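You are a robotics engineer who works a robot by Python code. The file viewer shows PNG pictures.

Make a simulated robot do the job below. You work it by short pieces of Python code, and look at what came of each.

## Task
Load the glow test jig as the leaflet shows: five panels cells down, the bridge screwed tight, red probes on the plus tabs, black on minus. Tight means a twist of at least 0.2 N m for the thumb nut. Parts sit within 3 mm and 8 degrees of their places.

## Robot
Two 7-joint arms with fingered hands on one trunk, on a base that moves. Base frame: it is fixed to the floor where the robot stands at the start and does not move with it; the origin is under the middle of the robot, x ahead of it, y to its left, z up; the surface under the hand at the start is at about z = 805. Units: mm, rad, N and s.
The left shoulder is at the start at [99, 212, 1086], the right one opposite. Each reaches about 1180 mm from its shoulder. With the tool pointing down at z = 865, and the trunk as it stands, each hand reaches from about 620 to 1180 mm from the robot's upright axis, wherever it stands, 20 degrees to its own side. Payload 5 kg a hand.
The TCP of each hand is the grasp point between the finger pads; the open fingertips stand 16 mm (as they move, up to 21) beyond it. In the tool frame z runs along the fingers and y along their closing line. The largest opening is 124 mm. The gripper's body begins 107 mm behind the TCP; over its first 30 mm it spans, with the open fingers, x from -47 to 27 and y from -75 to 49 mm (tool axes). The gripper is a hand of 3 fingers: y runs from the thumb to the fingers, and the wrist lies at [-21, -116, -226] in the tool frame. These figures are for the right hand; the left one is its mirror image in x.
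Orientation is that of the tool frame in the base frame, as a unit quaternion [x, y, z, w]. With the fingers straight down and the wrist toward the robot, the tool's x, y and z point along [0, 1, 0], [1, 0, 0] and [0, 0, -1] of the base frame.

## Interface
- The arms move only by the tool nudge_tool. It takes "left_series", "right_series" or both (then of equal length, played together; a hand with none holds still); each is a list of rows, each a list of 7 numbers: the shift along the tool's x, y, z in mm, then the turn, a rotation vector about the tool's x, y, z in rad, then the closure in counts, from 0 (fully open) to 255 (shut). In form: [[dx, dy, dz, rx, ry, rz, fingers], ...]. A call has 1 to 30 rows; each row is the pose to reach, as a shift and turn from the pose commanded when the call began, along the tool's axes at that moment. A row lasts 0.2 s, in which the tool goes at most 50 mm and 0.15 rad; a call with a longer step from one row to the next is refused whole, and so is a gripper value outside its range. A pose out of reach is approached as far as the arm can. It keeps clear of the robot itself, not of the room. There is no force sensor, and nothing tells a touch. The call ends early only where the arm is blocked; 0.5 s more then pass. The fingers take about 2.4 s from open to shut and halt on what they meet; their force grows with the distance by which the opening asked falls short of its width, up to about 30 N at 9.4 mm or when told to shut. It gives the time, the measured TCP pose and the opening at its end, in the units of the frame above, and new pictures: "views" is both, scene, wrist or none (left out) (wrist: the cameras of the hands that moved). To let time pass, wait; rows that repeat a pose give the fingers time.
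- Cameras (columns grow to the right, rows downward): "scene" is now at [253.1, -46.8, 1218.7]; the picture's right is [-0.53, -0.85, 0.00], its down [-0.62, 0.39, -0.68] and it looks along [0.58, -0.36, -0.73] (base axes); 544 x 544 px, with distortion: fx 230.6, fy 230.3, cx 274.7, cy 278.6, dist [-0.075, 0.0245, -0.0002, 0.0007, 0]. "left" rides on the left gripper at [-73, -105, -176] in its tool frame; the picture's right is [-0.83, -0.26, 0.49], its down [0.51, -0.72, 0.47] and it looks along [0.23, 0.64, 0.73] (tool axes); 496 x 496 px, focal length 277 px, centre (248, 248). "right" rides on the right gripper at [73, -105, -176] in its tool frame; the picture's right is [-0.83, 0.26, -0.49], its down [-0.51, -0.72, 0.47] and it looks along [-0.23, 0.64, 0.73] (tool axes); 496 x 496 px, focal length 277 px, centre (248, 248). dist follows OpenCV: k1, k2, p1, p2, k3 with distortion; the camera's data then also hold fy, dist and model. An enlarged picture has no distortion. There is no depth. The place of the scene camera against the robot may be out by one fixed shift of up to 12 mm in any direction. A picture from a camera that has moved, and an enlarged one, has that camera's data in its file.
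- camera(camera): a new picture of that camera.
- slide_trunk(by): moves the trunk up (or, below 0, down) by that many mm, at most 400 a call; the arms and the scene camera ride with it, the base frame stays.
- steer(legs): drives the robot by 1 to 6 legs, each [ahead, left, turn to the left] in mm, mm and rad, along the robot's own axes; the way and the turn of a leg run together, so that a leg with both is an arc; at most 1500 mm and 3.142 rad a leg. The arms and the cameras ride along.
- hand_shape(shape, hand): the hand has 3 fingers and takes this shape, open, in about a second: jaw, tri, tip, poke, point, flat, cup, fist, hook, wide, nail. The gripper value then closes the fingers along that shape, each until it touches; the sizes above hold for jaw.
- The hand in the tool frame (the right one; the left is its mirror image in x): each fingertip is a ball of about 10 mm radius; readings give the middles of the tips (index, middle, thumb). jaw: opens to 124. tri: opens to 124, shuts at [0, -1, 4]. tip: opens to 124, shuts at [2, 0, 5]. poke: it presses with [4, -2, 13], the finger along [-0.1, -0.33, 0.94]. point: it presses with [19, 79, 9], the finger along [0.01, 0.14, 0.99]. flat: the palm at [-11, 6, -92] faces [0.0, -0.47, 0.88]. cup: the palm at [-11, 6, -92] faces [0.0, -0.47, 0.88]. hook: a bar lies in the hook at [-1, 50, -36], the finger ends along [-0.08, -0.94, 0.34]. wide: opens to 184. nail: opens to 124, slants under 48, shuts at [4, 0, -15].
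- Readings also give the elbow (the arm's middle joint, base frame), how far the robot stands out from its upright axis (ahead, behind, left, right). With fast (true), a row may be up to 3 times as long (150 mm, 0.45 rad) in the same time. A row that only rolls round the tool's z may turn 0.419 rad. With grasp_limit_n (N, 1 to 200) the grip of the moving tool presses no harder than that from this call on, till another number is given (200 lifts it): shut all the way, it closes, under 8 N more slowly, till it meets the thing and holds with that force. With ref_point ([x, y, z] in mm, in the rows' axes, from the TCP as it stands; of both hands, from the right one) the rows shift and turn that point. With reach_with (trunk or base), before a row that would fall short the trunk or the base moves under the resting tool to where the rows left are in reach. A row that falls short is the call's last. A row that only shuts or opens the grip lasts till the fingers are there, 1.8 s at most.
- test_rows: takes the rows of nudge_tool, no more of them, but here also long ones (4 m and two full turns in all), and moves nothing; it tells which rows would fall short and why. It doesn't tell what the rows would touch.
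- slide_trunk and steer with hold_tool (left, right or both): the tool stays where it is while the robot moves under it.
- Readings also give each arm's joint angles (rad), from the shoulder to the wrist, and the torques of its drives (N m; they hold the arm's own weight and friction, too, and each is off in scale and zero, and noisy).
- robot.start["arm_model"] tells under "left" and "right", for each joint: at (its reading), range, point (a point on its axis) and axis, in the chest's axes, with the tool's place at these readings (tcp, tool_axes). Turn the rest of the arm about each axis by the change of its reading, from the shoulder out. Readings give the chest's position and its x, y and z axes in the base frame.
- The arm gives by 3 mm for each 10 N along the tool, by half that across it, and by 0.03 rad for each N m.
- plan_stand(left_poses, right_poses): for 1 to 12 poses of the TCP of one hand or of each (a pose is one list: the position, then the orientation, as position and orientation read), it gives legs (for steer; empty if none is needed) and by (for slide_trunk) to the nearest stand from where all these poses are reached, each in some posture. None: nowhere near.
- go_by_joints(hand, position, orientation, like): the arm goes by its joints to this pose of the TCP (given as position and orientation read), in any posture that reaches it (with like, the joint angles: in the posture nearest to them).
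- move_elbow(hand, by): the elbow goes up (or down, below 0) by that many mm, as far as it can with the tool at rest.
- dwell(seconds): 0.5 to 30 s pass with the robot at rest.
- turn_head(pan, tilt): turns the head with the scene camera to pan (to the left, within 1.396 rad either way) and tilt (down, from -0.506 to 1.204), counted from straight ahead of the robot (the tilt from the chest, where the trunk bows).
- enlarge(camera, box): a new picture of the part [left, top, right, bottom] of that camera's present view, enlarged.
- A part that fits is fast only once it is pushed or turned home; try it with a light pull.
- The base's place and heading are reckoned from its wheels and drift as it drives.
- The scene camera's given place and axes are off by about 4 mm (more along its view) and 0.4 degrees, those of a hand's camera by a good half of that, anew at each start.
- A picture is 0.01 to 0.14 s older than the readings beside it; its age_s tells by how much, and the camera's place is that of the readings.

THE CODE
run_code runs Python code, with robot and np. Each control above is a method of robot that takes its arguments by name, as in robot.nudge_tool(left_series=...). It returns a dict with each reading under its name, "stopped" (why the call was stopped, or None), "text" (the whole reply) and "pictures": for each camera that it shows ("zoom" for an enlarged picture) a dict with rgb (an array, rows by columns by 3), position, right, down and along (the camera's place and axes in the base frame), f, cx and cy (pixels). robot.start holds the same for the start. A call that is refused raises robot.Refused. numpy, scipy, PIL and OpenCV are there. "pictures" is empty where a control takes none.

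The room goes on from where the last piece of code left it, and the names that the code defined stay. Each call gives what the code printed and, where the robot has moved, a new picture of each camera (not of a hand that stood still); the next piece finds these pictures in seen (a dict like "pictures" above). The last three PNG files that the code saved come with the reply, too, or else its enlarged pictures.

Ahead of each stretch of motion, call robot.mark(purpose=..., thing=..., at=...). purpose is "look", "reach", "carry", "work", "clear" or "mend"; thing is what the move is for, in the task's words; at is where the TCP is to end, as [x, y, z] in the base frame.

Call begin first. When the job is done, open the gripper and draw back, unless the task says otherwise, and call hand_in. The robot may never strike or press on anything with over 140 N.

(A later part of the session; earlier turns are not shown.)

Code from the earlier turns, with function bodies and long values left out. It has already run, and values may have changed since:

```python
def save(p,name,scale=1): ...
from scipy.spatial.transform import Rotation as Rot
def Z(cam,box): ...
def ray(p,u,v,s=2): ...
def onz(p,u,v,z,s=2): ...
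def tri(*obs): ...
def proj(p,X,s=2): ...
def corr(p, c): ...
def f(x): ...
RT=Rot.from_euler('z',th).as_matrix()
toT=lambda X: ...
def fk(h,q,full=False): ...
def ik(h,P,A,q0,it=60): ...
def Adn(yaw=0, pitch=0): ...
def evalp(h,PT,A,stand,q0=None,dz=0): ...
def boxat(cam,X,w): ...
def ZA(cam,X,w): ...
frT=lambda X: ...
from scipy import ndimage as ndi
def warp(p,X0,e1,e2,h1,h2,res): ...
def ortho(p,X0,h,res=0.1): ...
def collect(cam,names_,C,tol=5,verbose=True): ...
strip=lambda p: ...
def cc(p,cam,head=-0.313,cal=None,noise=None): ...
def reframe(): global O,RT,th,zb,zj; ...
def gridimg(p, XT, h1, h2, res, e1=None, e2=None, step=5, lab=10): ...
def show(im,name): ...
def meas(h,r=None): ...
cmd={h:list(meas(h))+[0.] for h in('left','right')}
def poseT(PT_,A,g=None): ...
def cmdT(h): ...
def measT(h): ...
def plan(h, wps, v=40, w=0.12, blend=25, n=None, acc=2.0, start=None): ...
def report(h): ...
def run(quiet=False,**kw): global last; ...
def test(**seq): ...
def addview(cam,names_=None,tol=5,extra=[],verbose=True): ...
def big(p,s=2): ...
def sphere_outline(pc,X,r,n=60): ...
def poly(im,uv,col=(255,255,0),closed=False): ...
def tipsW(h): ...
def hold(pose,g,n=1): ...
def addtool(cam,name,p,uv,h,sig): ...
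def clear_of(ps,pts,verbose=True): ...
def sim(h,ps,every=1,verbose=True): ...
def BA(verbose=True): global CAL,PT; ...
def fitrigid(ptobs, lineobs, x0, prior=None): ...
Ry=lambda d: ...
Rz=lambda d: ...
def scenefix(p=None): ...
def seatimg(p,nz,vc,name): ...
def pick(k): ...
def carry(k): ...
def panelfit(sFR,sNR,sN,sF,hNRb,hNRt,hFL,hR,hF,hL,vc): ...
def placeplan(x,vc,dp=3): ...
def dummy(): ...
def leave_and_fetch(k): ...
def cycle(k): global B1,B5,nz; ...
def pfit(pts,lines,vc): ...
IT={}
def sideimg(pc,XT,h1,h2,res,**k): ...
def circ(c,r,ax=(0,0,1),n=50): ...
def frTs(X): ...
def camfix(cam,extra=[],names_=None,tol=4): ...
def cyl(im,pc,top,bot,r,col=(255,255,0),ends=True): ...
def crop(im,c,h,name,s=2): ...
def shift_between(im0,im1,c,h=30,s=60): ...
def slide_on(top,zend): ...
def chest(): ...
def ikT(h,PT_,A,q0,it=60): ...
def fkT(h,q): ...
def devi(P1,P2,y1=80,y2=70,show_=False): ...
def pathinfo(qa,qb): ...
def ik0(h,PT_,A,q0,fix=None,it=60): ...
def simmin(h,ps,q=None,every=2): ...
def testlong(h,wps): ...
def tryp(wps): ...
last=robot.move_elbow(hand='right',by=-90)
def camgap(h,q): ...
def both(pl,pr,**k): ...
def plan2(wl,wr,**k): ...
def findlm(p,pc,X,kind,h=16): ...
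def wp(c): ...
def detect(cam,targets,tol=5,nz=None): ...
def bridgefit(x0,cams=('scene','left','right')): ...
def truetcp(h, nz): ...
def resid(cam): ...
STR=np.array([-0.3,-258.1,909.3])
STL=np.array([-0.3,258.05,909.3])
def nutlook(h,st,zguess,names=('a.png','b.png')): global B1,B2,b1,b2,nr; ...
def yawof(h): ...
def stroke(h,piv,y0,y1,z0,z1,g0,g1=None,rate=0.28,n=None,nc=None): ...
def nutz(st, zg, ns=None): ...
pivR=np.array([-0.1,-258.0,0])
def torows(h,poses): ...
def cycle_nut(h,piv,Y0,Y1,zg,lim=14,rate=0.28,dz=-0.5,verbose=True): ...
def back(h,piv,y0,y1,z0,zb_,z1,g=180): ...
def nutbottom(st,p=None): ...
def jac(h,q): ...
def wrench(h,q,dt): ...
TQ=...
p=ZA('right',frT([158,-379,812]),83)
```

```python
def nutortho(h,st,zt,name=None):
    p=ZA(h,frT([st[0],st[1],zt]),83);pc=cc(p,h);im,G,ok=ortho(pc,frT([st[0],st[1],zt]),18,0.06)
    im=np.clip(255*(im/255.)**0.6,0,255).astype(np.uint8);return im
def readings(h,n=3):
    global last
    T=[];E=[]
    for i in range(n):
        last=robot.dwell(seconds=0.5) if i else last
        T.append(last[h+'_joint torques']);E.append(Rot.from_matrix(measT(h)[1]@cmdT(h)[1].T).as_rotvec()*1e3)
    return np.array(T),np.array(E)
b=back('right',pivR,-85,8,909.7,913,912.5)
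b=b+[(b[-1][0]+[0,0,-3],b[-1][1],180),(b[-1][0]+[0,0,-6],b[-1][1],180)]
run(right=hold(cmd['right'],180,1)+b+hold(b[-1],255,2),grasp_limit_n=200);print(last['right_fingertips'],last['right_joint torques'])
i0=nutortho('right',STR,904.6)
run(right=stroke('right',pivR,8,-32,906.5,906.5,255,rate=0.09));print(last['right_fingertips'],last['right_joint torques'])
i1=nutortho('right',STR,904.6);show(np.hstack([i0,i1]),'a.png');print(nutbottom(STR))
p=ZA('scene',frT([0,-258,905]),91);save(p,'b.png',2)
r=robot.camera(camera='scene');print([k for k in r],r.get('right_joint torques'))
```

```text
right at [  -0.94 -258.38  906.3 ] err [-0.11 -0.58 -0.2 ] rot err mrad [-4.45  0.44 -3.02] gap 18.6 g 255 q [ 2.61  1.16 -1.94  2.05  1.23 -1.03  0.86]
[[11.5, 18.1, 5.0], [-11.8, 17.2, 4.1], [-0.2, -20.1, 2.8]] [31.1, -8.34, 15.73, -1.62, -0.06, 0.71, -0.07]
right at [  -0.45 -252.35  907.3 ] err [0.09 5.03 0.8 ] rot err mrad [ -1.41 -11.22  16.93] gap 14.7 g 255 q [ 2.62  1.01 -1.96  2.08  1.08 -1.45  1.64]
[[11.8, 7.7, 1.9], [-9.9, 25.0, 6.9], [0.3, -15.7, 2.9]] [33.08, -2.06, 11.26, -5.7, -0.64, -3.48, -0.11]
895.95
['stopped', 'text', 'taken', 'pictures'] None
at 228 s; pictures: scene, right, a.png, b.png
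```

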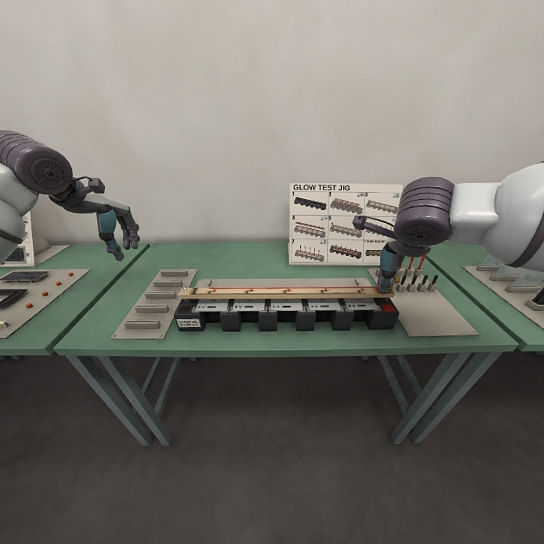

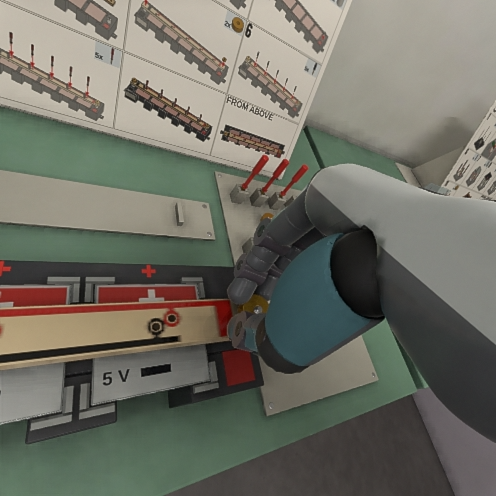

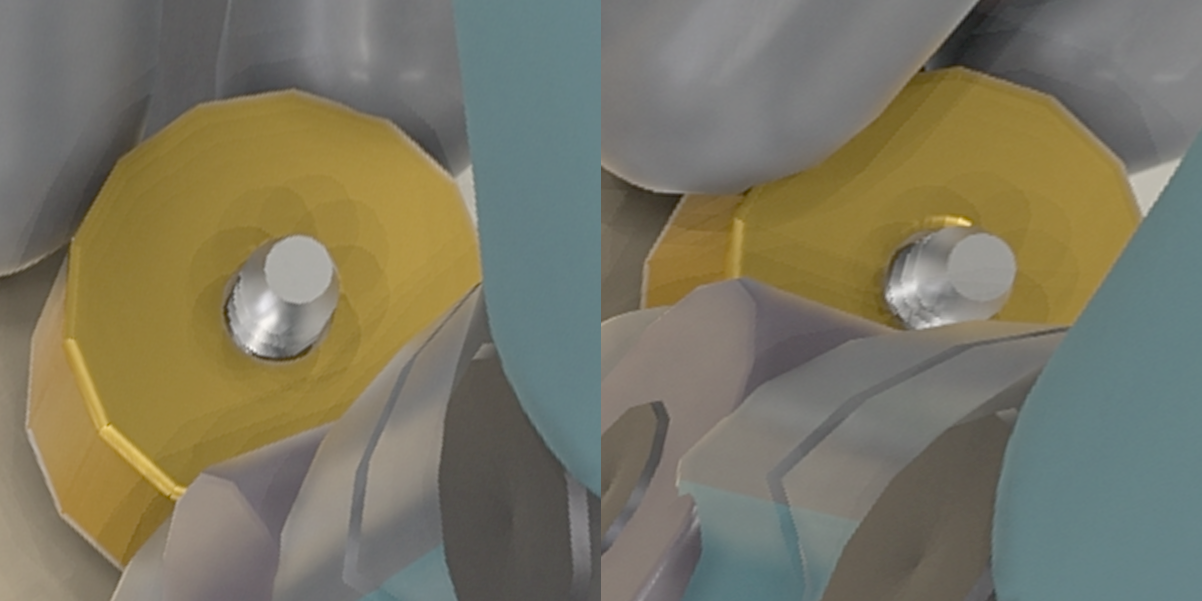

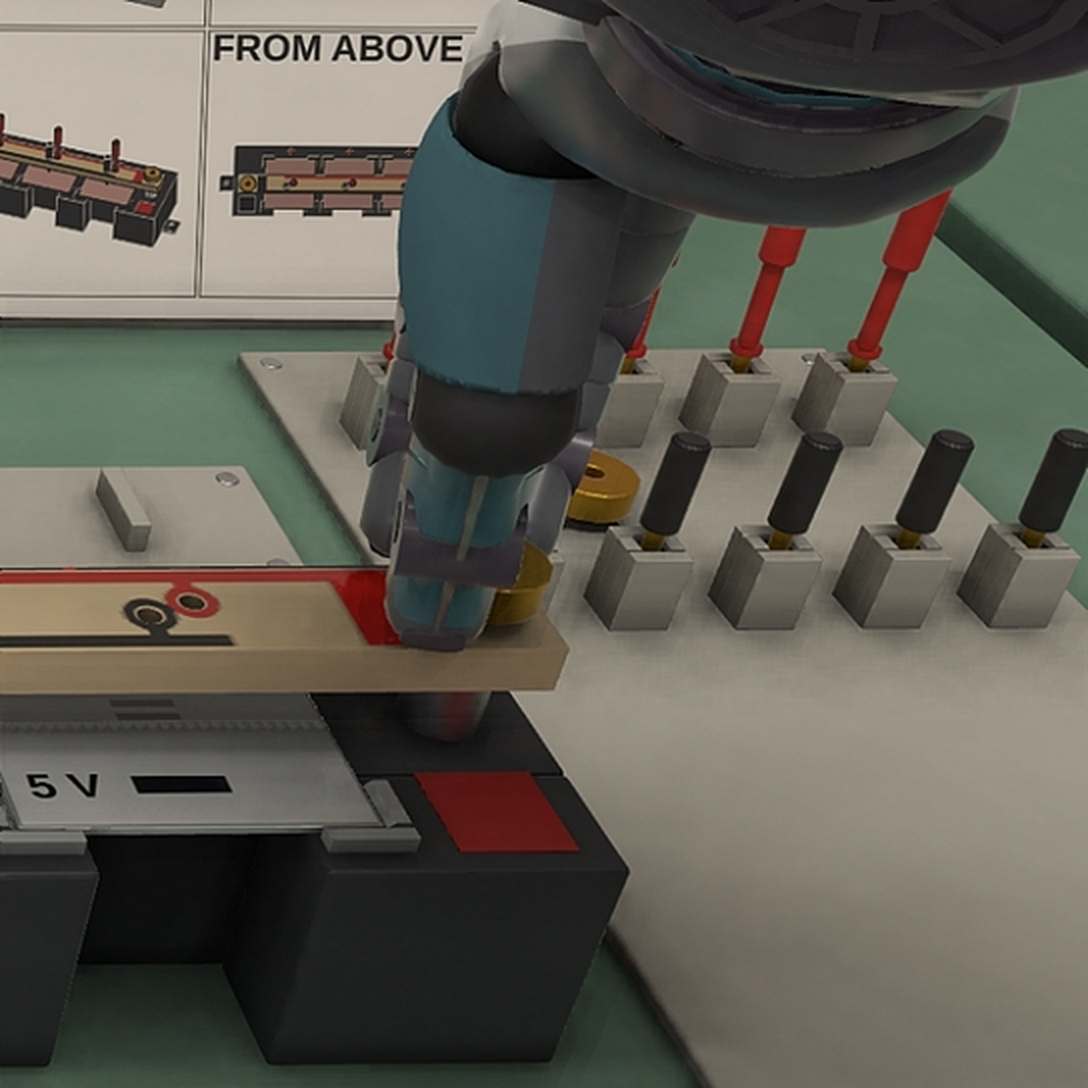

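```python
T1_,E1_=readings('right',2);q1=last['right_joint angles']
robot.mark(purpose='clear',thing='right thumb nut',at=list(frT([0,-258,945])))
run(right=hold(cmd['right'],180,1));T0_,E0_=readings('right',2)
print(T1_,T0_,E1_,E0_)
print(*wrench('right',q1,T1_.mean(0)-T0_.mean(0)));print(jac('right',q1).round(3))
i2=nutortho('right',STR,904.6);show(np.hstack([i0,i2]),'a.png')
```

```text
right at [  -0.69 -255.89  906.5 ] err [-0.15  1.49  0.  ] rot err mrad [1.58 1.23 2.42] gap 36.8 g 180 q [ 2.62  1.01 -1.96  2.07  1.09 -1.46  1.64]
[[33.08 -2.06 11.26 -5.7  -0.64 -3.48 -0.11]
 [32.34 -0.42 10.78 -5.5  -0.6  -4.35 -0.34]] [[35.22 -7.5  15.26 -3.44 -0.76 -0.36 -0.1 ]
 [34.65 -7.89 15.65 -3.15 -0.91 -0.28  0.  ]] [[ -1.41 -11.22  16.93]
 [ -0.19 -12.81  19.51]] [[1.58 1.23 2.42]
 [1.58 1.23 2.42]]
[ -5.03 -10.73  -1.73  -0.21   0.19  -0.64] [1.36 1.15 0.92 0.29 0.36 0.2 ]
[[ 0.18 -0.07  0.17 -0.36 -0.19  0.1   0.04]
 [-0.   -0.52  0.22  0.35  0.1   0.23  0.03]
 [ 0.64 -0.03  0.51 -0.1  -0.12  0.01  0.01]
 [-0.    0.4   0.49 -0.07  0.53  0.71  0.53]
 [-1.   -0.   -0.85  0.2   0.84 -0.35 -0.31]
 [ 0.   -0.92  0.21  0.98 -0.14  0.61 -0.79]]
at 230 s; pictures: scene, right, a.png
```

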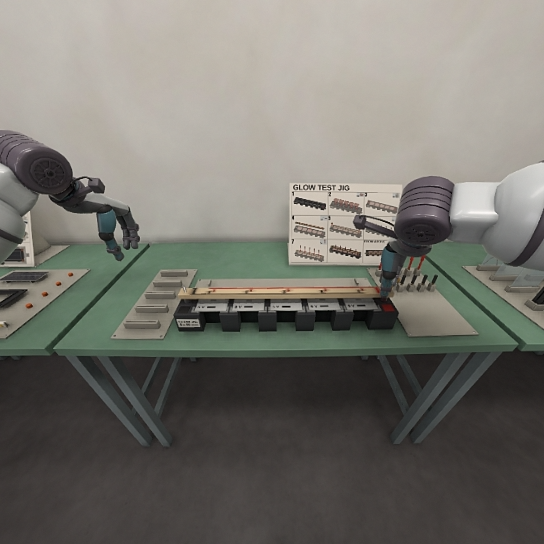

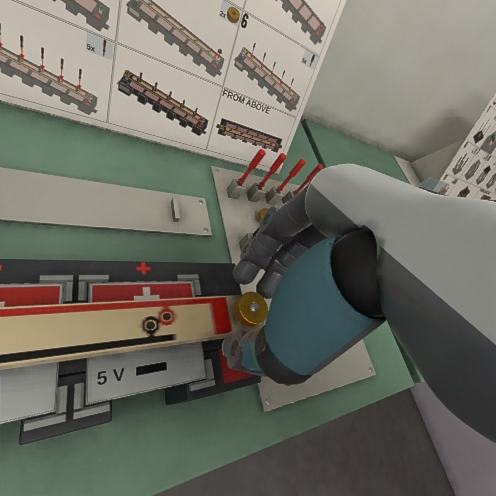

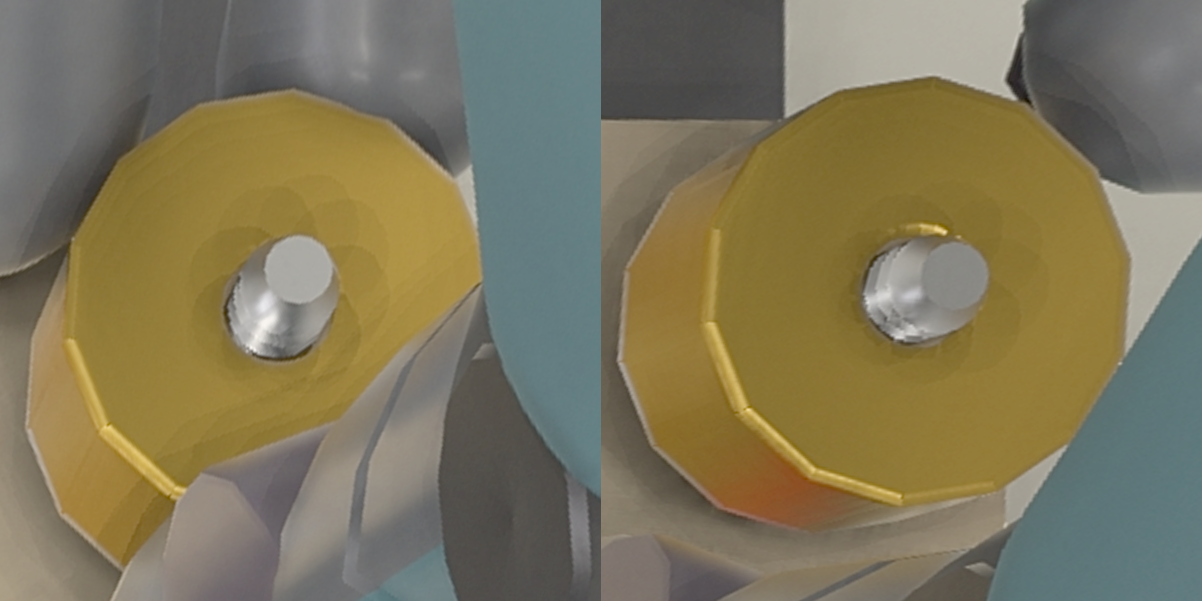

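```python
nB=IT['nutB'].copy();print(nB)
c0,Ac=cmdT('right');A=Adn(-90);tg=nB-A@[0,0.8,0]
ps=plan('right',[poseT([c0[0],c0[1],945],Ac,178)+(22,),poseT([120,-350,945],Adn(-80),174),poseT([tg[0],tg[1],915],A,174),poseT([tg[0],tg[1],880],A,174)+(20,)],v=35)
print(len(ps));r=robot.test_rows(right_series=torows('right',ps+[poseT([tg[0],tg[1],821],A,187),poseT([tg[0],tg[1],945],A,187),poseT([60,-100,960],Adn(-10),187),poseT([0,258,950],Adn(60),187)]));print(r['text'][:300])
if 'every row' in r['text']:
    robot.mark(purpose='reach',thing='second thumb nut',at=list(frT([tg[0],tg[1],821])))
    run(right=ps);print(toT(last['right_elbow']),last['right_fingertips'])
    B1=ZA('scene',frT([158,-379,860]),91);B2=ZA('right',frT([158,-379,835]),160);save(B1,'a.png',2);save(B2,'b.png',2)
```

```text
[ 158.49 -379.03  818.25]
15
every row is in reach
right fingertips at the last pose, as now bent (base frame): [[676.0, -54.0, 945.0], [692.0, -72.0, 945.0], [642.0, -102.0, 946.0]]
right at [ 159.02 -377.61  879.6 ] err [ 0.53  0.63 -0.4 ] rot err mrad [3.95 0.61 4.92] gap 38.9 g 174 q [ 2.46  0.69 -1.96  1.28  1.27 -1.74  2.1 ]
[-255.23 -454.27 1168.1 ] [[11.5, 29.6, 5.4], [-12.6, 30.1, 5.3], [0.8, -31.2, 4.3]]
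at 234 s; pictures: scene, right, a.png, b.png
```

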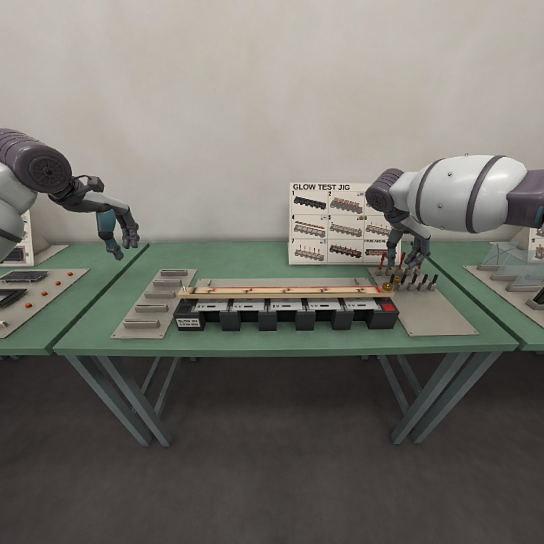

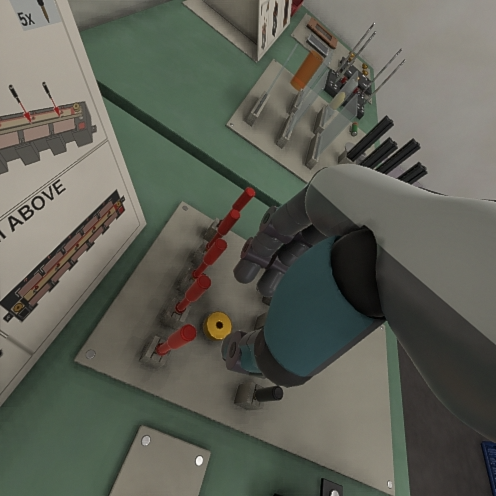

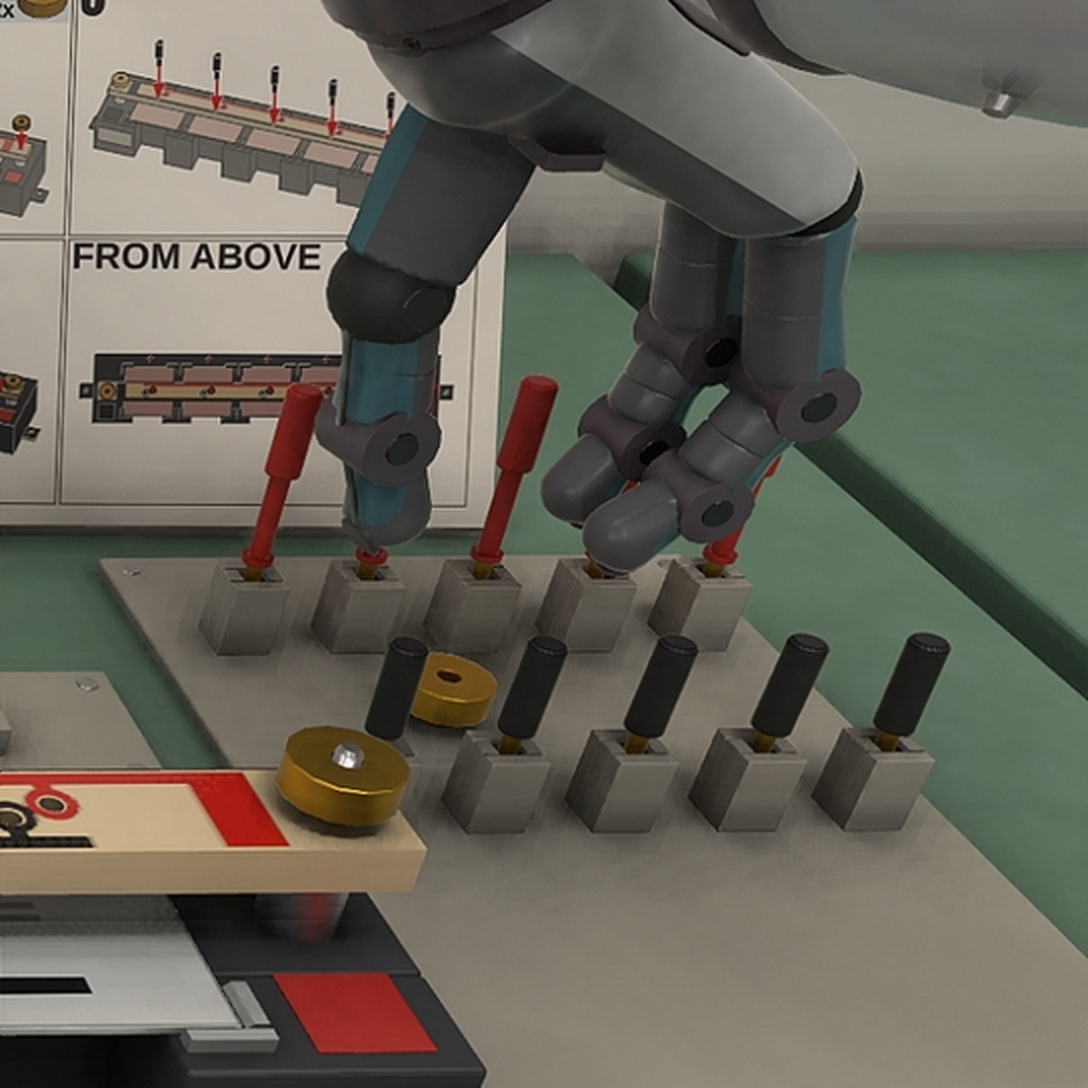

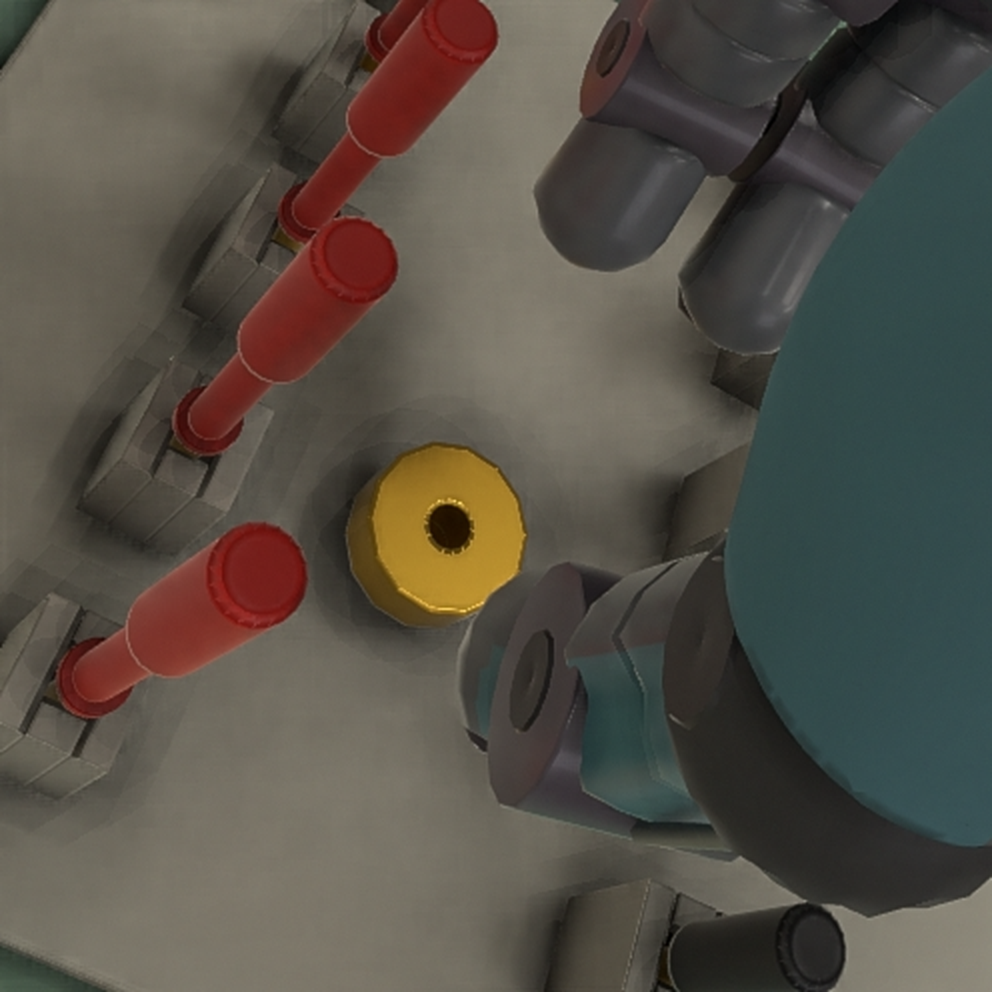

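```python
import inspect
print(cmdT('right'), cmdT('left'))
```

```text
(array([ 158.49, -378.23,  880.  ]), array([[ 1.,  0.,  0.],
       [ 0., -1.,  0.],
       [ 0.,  0., -1.]])) (array([ 79.95, 430.4 , 975.  ]), array([[-0.,  1.,  0.],
       [ 1.,  0.,  0.],
       [ 0.,  0., -1.]]))
at 234 s; pictures: none, as the robot has not moved
```

```python
p=robot.camera(camera='scene')['pictures']['scene'];save(p,'s.png',2)
B1=ZA('scene',frT([158.5,-379,830]),91);B2=ZA('right',frT([158.5,-379,830]),130)
b1=cc(B1,'scene');b2=cc(B2,'right')
for pc,nm in((b1,'a.png'),(b2,'b.png')):
    im=big(pc);top=np.array([158.5,-379,817.7]);cyl(im,pc,top-[0,0,0.5],top-[0,0,9],12.8);poly(im,proj(pc,frTs(circ(top,3.3))));show(im,nm)
print(measT('right'))
```

```text
(array([ 159.02, -377.61,  879.6 ]), array([[ 1.,  0., -0.],
       [ 0., -1.,  0.],
       [-0., -0., -1.]]))
at 234 s; pictures: s.png, a.png, b.png
```

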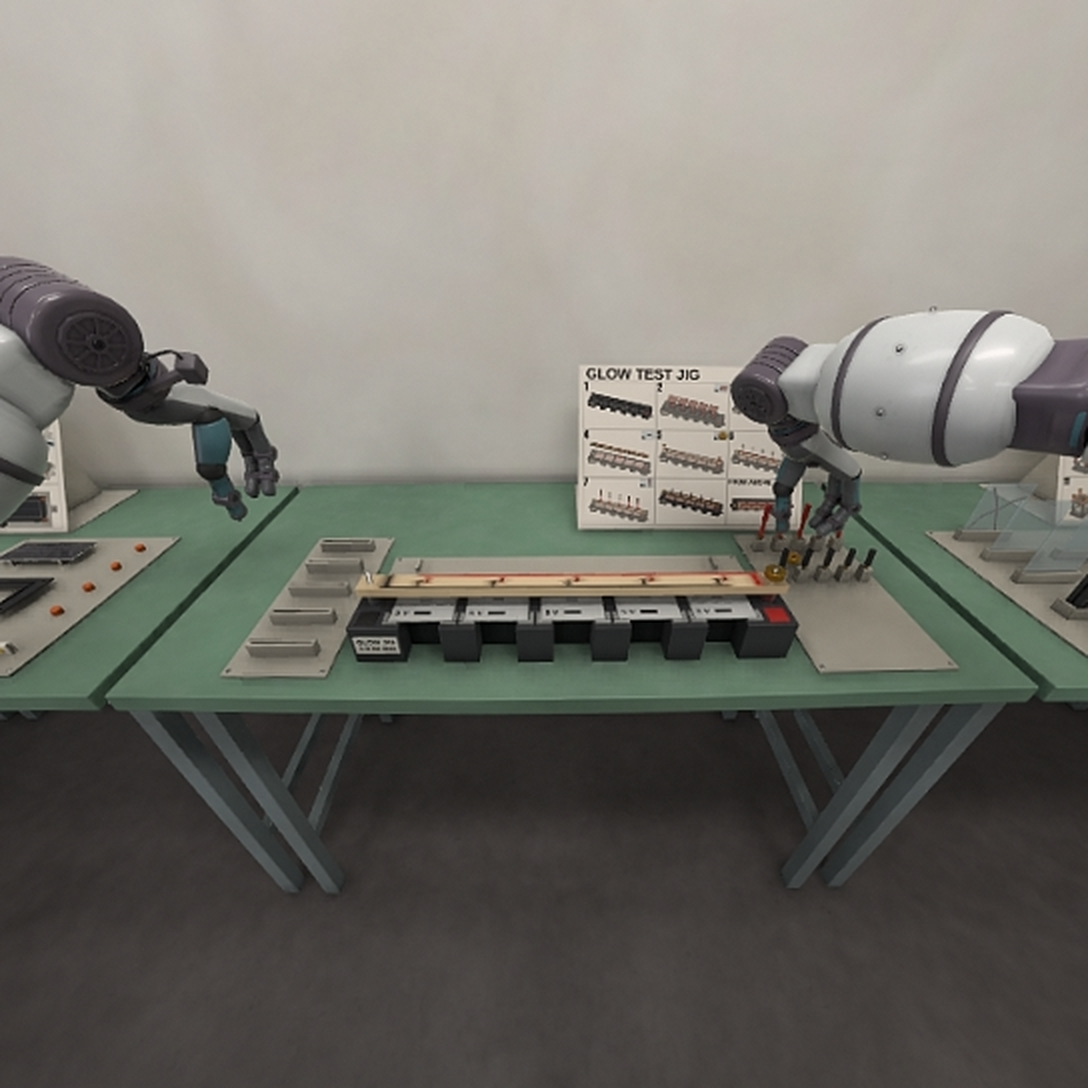

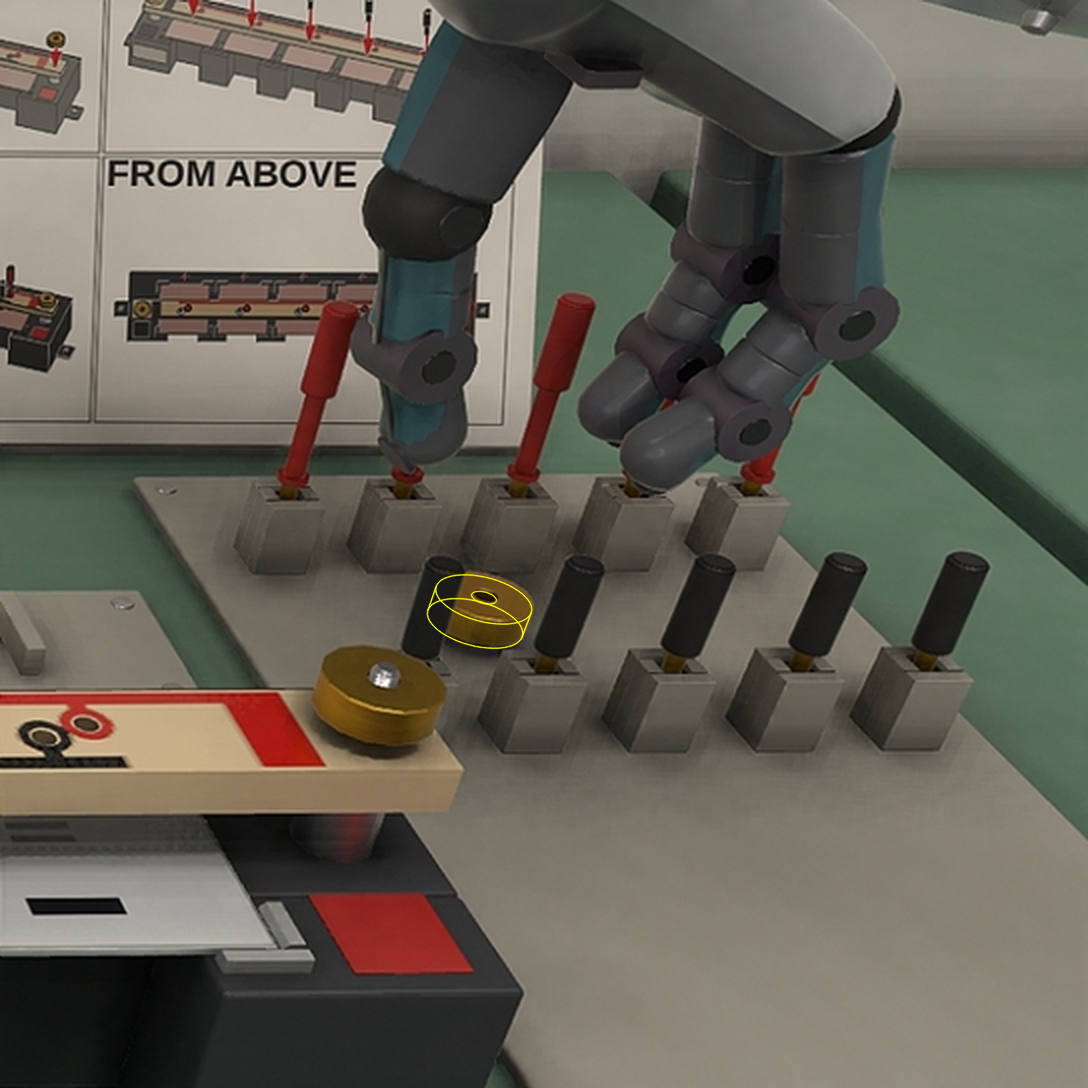

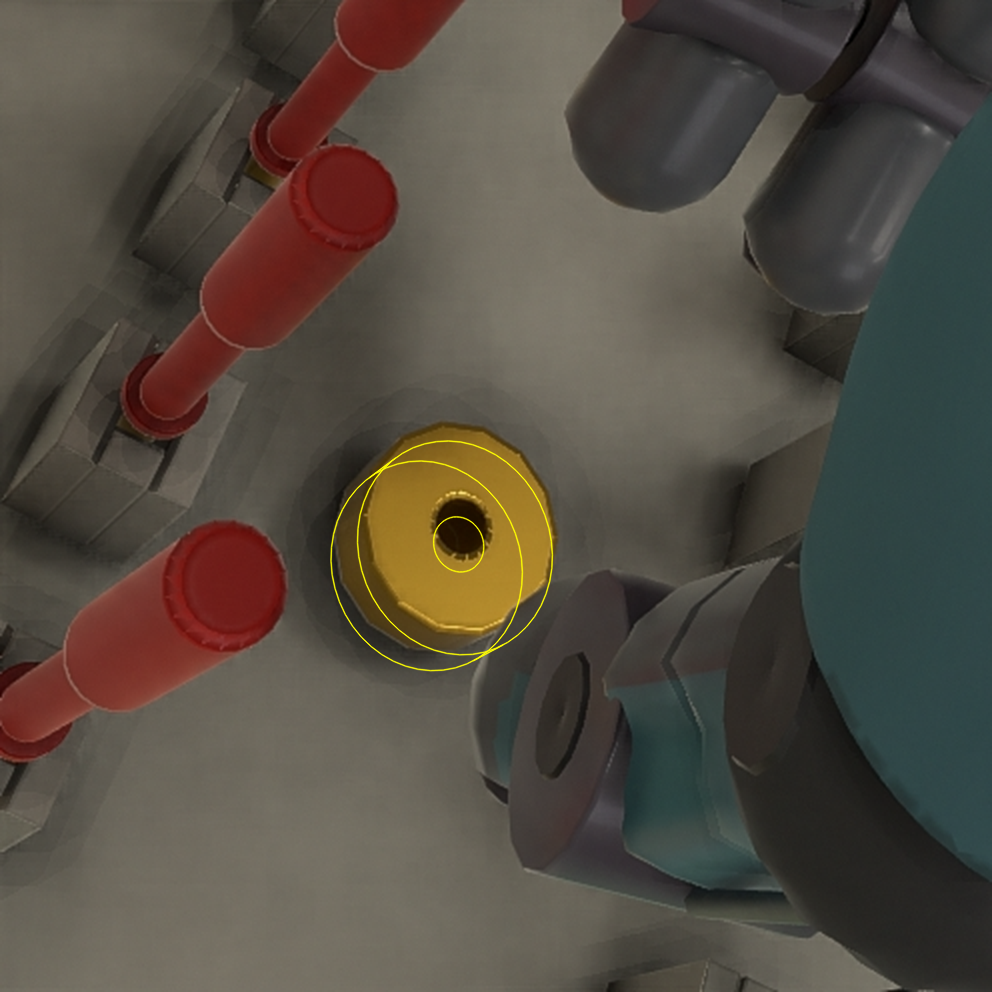

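```python
ns=camfix('scene');b1=cc(B1,'scene',noise=ns)
for nm,s_,r_ in(('nut',(483.5,596.5),(461,526)),('d3',(575,300),(344,193))):
    X,e=tri((b1,*s_),(b2,*r_));print(nm,toT(X),e)
print('nut on z',toT(onz(b2,461,526,817.7)),toT(onz(b1,483.5,596.5,817.7)))
print('d2',toT(onz(b2,226,583,891.4)),'d3',toT(onz(b2,344,193,891.4)),toT(onz(b1,575,300,891.4)))
print(measT('right')[0],toT(b2['position']))
print(last['right_fingertips'],last['right_finger_gap'])
```

```text
scene 6 lm; nz [-0.03  0.09 -0.06 -0.34 -0.53 -0.08] max res 0.9
nut [ 159.4  -380.08  817.47] [1.14 1.14]
d3 [ 197.34 -386.46  888.98] [13.2 13.2]
nut on z [ 159.03 -381.18  817.7 ] [ 158.57 -378.38  817.7 ]
d2 [ 198.07 -335.06  891.4 ] d3 [ 202.35 -370.22  891.4 ] [ 202.53 -402.74  891.4 ]
[ 159.02 -377.61  879.6 ] [ 231.33 -275.74 1051.56]
[[11.5, 29.6, 5.4], [-12.6, 30.1, 5.3], [0.8, -31.2, 4.3]] 38.9
at 234 s; pictures: 1437_zoom.png, 1438_zoom.png, 1439_zoom.png
```

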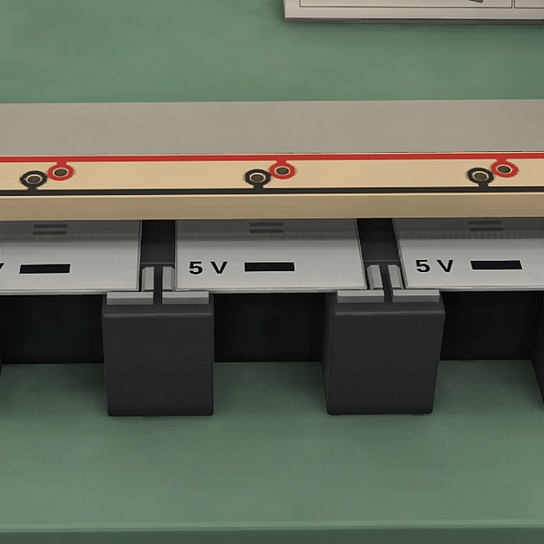

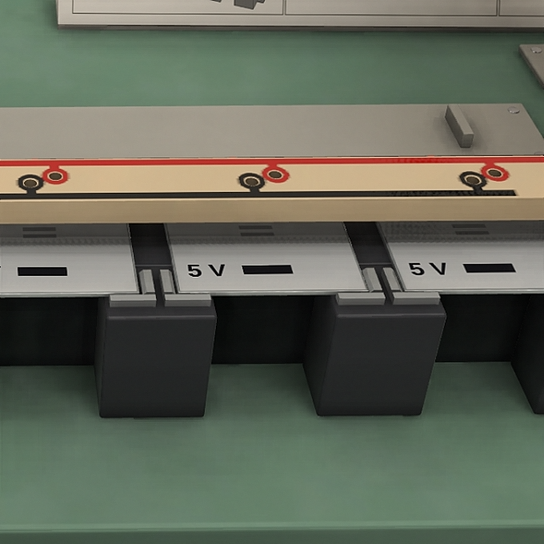

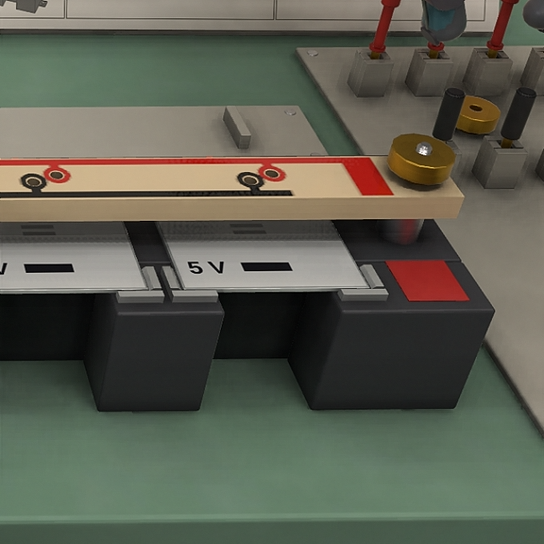

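```python
A=Adn(-90)
robot.mark(purpose='reach',thing='second thumb nut',at=list(frT([158.7,-380.6,821.6])))
t0=np.array(last['right_joint torques'])
ps=plan('right',[poseT([158.7,-380.6,850],A,174),poseT([158.7,-380.6,830],A,174)+(20,),poseT([158.7,-380.6,821.6],A,174)+(7,)],v=22)
run(right=ps,grasp_limit_n=14)
print(np.array(last['right_joint torques'])-t0)
B1=ZA('scene',frT([158.5,-379,830]),91);B2=ZA('right',frT([158.5,-379,815]),110);save(B1,'a.png',2);save(B2,'b.png',2)
```

```text
right at [ 159.52 -380.17  822.5 ] err [0.82 0.43 0.9 ] rot err mrad [3.95 0.61 4.92] gap 38.9 g 174 q [ 2.39  0.69 -1.97  1.28  1.25 -1.68  2.13]
[ 1.33  1.41  0.18  0.29 -0.02 -0.06  0.11]
at 235 s; pictures: scene, right, a.png, b.png
```

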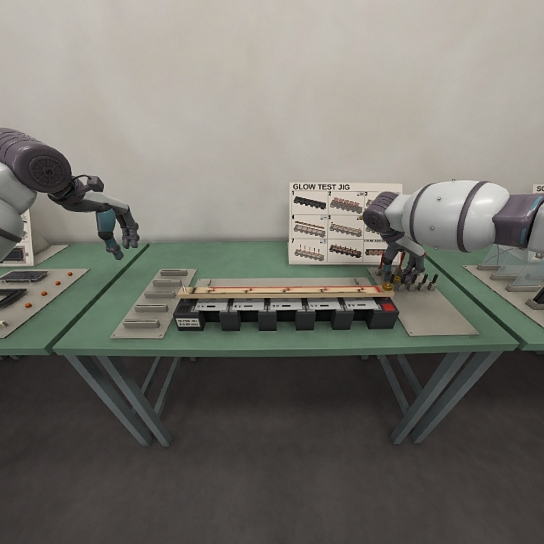

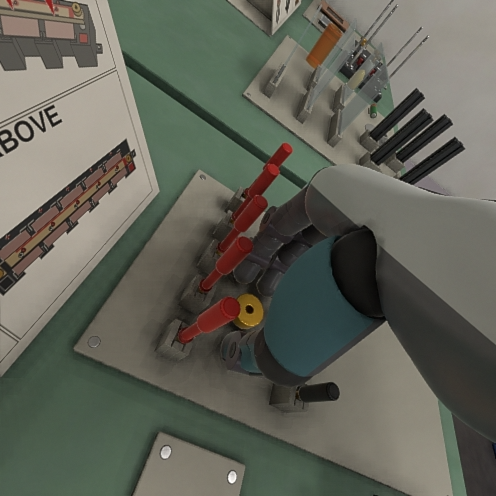

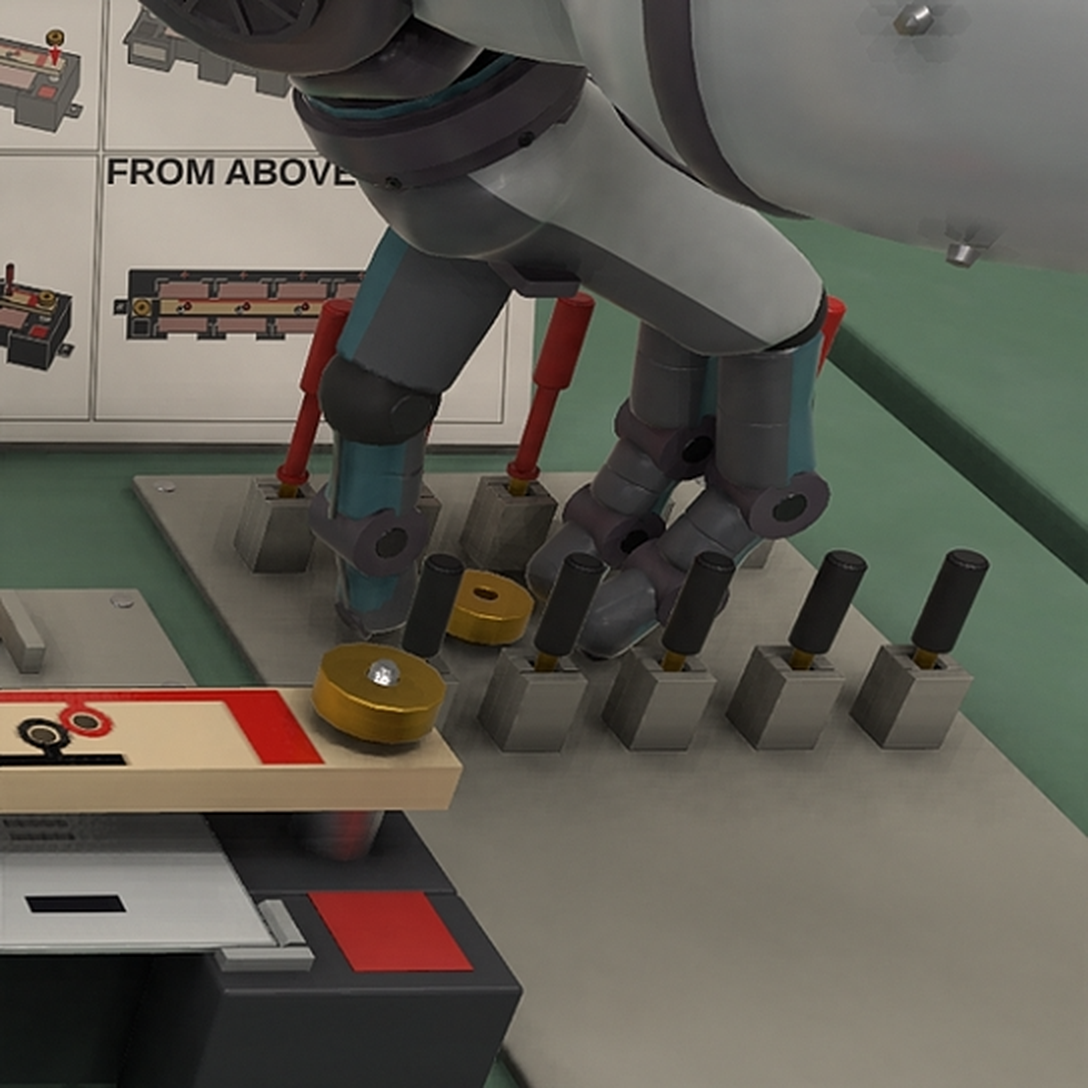

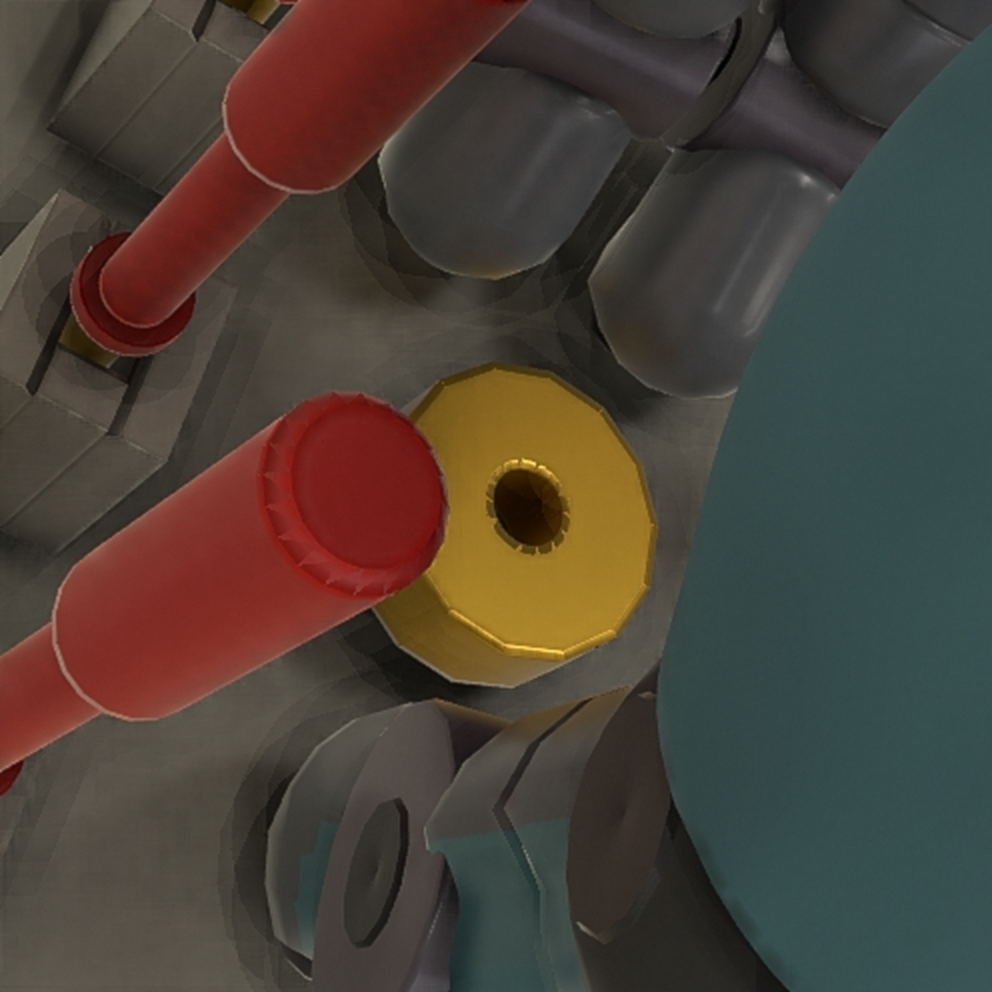

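```python
b2=cc(B2,'right');P,A_=measT('right')
for z in(817,818,819,820): print(z,A_.T@(toT(onz(b2,528,506,z))-P), np.linalg.norm(onz(b2,497,365,z)-onz(b2,556,657,z)))
robot.mark(purpose='carry',thing='second thumb nut',at=list(frT([STL[0],STL[1],932])))
run(right=hold(cmd['right'],255,2),grasp_limit_n=14)
print(last['right_fingertips'])
if 10<last['right_finger_gap']<24:
    B2=ZA('right',frT([158.5,-379,815]),110);save(B2,'b.png',2)
```

```text
817 [-1.27 -0.18  5.5 ] 25.253894980608155
818 [-0.85 -0.76  4.5 ] 25.11037297362532
819 [-0.44 -1.34  3.51] 24.966850966642575
820 [-0.02 -1.92  2.51] 24.823328959659744
right at [ 158.51 -379.97  821.4 ] err [-0.19  0.63 -0.2 ] rot err mrad [3.95 0.61 4.92] gap 17.2 g 255 q [ 2.39  0.69 -1.97  1.28  1.25 -1.68  2.13]
[[12.3, 13.8, 4.9], [-12.2, 17.3, 4.6], [0.3, -24.2, 3.7]]
at 237 s; pictures: scene, right, b.png
```

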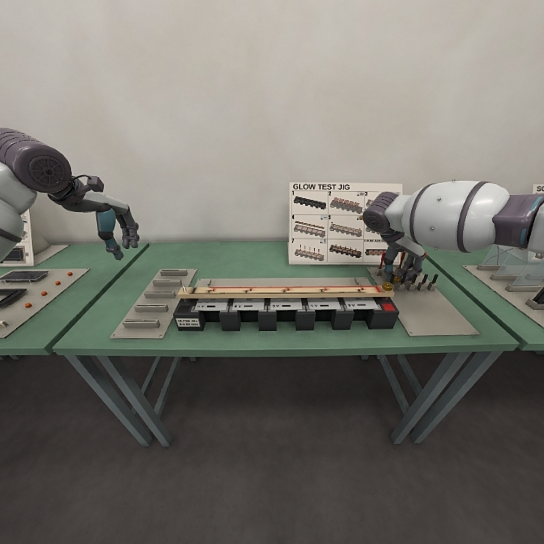

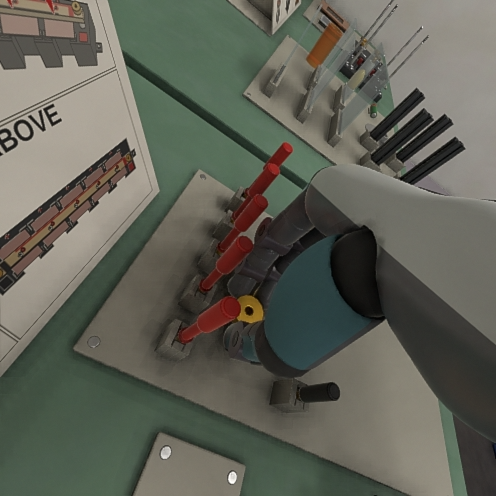

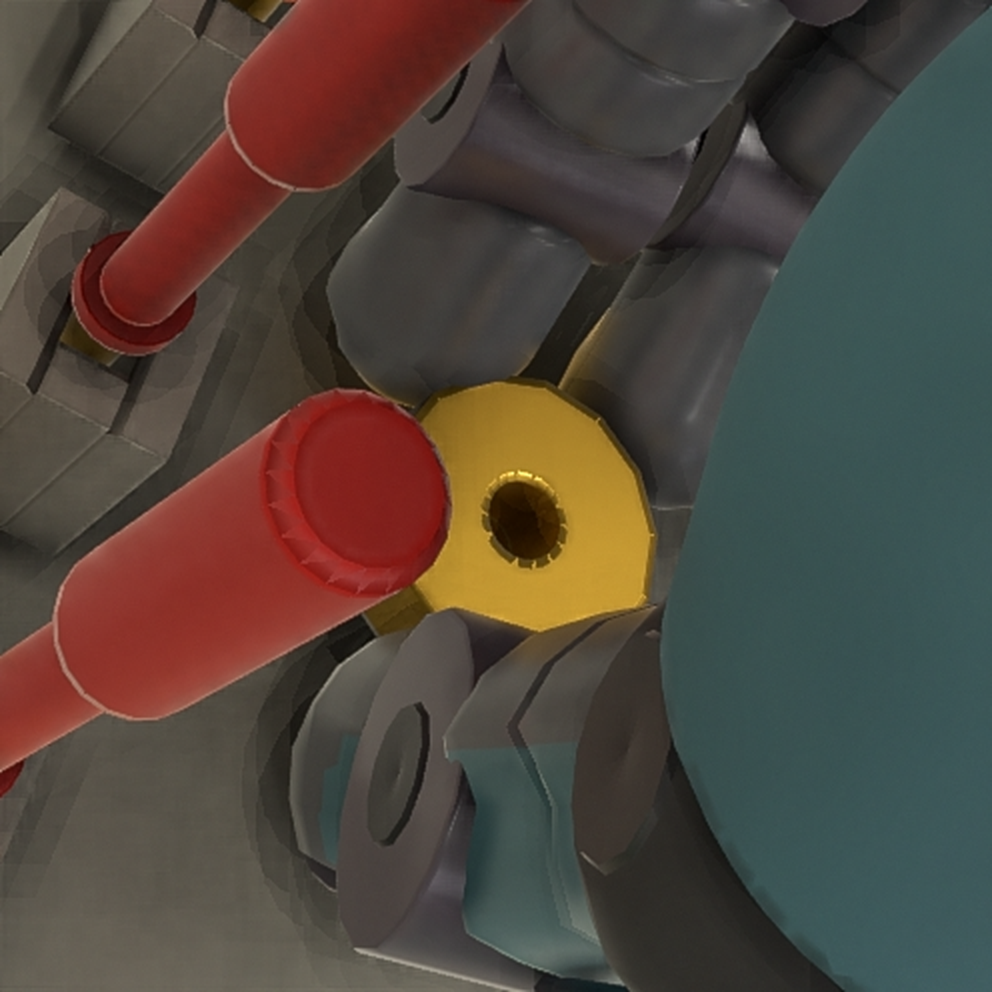

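```python
A=Adn(-90);A2=Adn(60)
ncB=np.array([-0.6,-1.5,0])
tg=np.array([STL[0],STL[1],0])-A2@ncB;tg[2]=930
wps=[poseT([158.7,-380.6,835],A,255)+(10,),poseT([158.7,-380.6,945],A,255)+(28,),poseT([60,-100,960],Adn(-10),255)+(42,),poseT([tg[0],tg[1]-40,948],A2,255)+(42,),poseT(tg,A2,255)+(18,)]
ps=plan('right',wps,w=0.13);print(len(ps))
test(right=ps)
for p in ps[:12]: print(toT(p[0]).round(1))
```

```text
30
every row is in reach
right fingertips at the last pose, as now bent (base frame): [[666.0, -62.0, 925.0], [684.0, -78.0, 925.0], [646.0, -96.0, 926.0]]
[ 158.7 -380.6  824.2]
[ 158.7 -380.6  833.6]
[ 158.7 -380.6  853.7]
[ 158.7 -380.6  880.9]
[ 158.7 -380.6  908.8]
[ 157.5 -377.1  933.1]
[ 152.  -361.7  945.2]
[ 143.2 -336.5  947.4]
[ 134.  -310.5  948.7]
[ 124.9 -284.5  950.1]
[ 115.7 -258.5  951.5]
[ 106.6 -232.5  952.9]
at 237 s; pictures: scene
```

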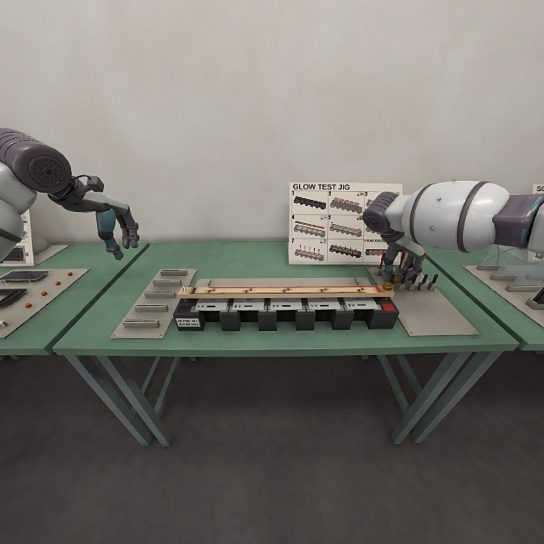

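```python
run(right=ps,grasp_limit_n=14)
print(last['right_fingertips'],toT(last['right_elbow']),camgap('right',np.array(last['right_joint angles'])))
nutlook('right',STL,926.3)
```

```text
right at [ -1.25 259.91 929.6 ] err [-1.18  0.26 -0.4 ] rot err mrad [-1.99  0.22  1.79] gap 14.7 g 255 q [ 2.4   0.27 -1.66  1.62  1.54 -0.91  0.36]
[[12.3, 13.8, 4.9], [-12.3, 14.5, 3.7], [2.1, -20.0, 3.8]] [-176.9  -271.64 1171.3 ] (-39, 100)
scene 6 lm; nz [-0.01  0.09 -0.06 -0.34 -0.52 -0.12] max res 1.0
right 2 lm; nz [ 0.14 -0.22  0.2   0.85 -0.15 -0.49] max res 0.7
tcp [ -1.04 260.34 929.67] cmd [ -0.07 259.65 930.  ]
a.png origin 323 359 scale 2
b.png origin 257 302 scale 2
at 243 s; pictures: scene, right, a.png, b.png
```

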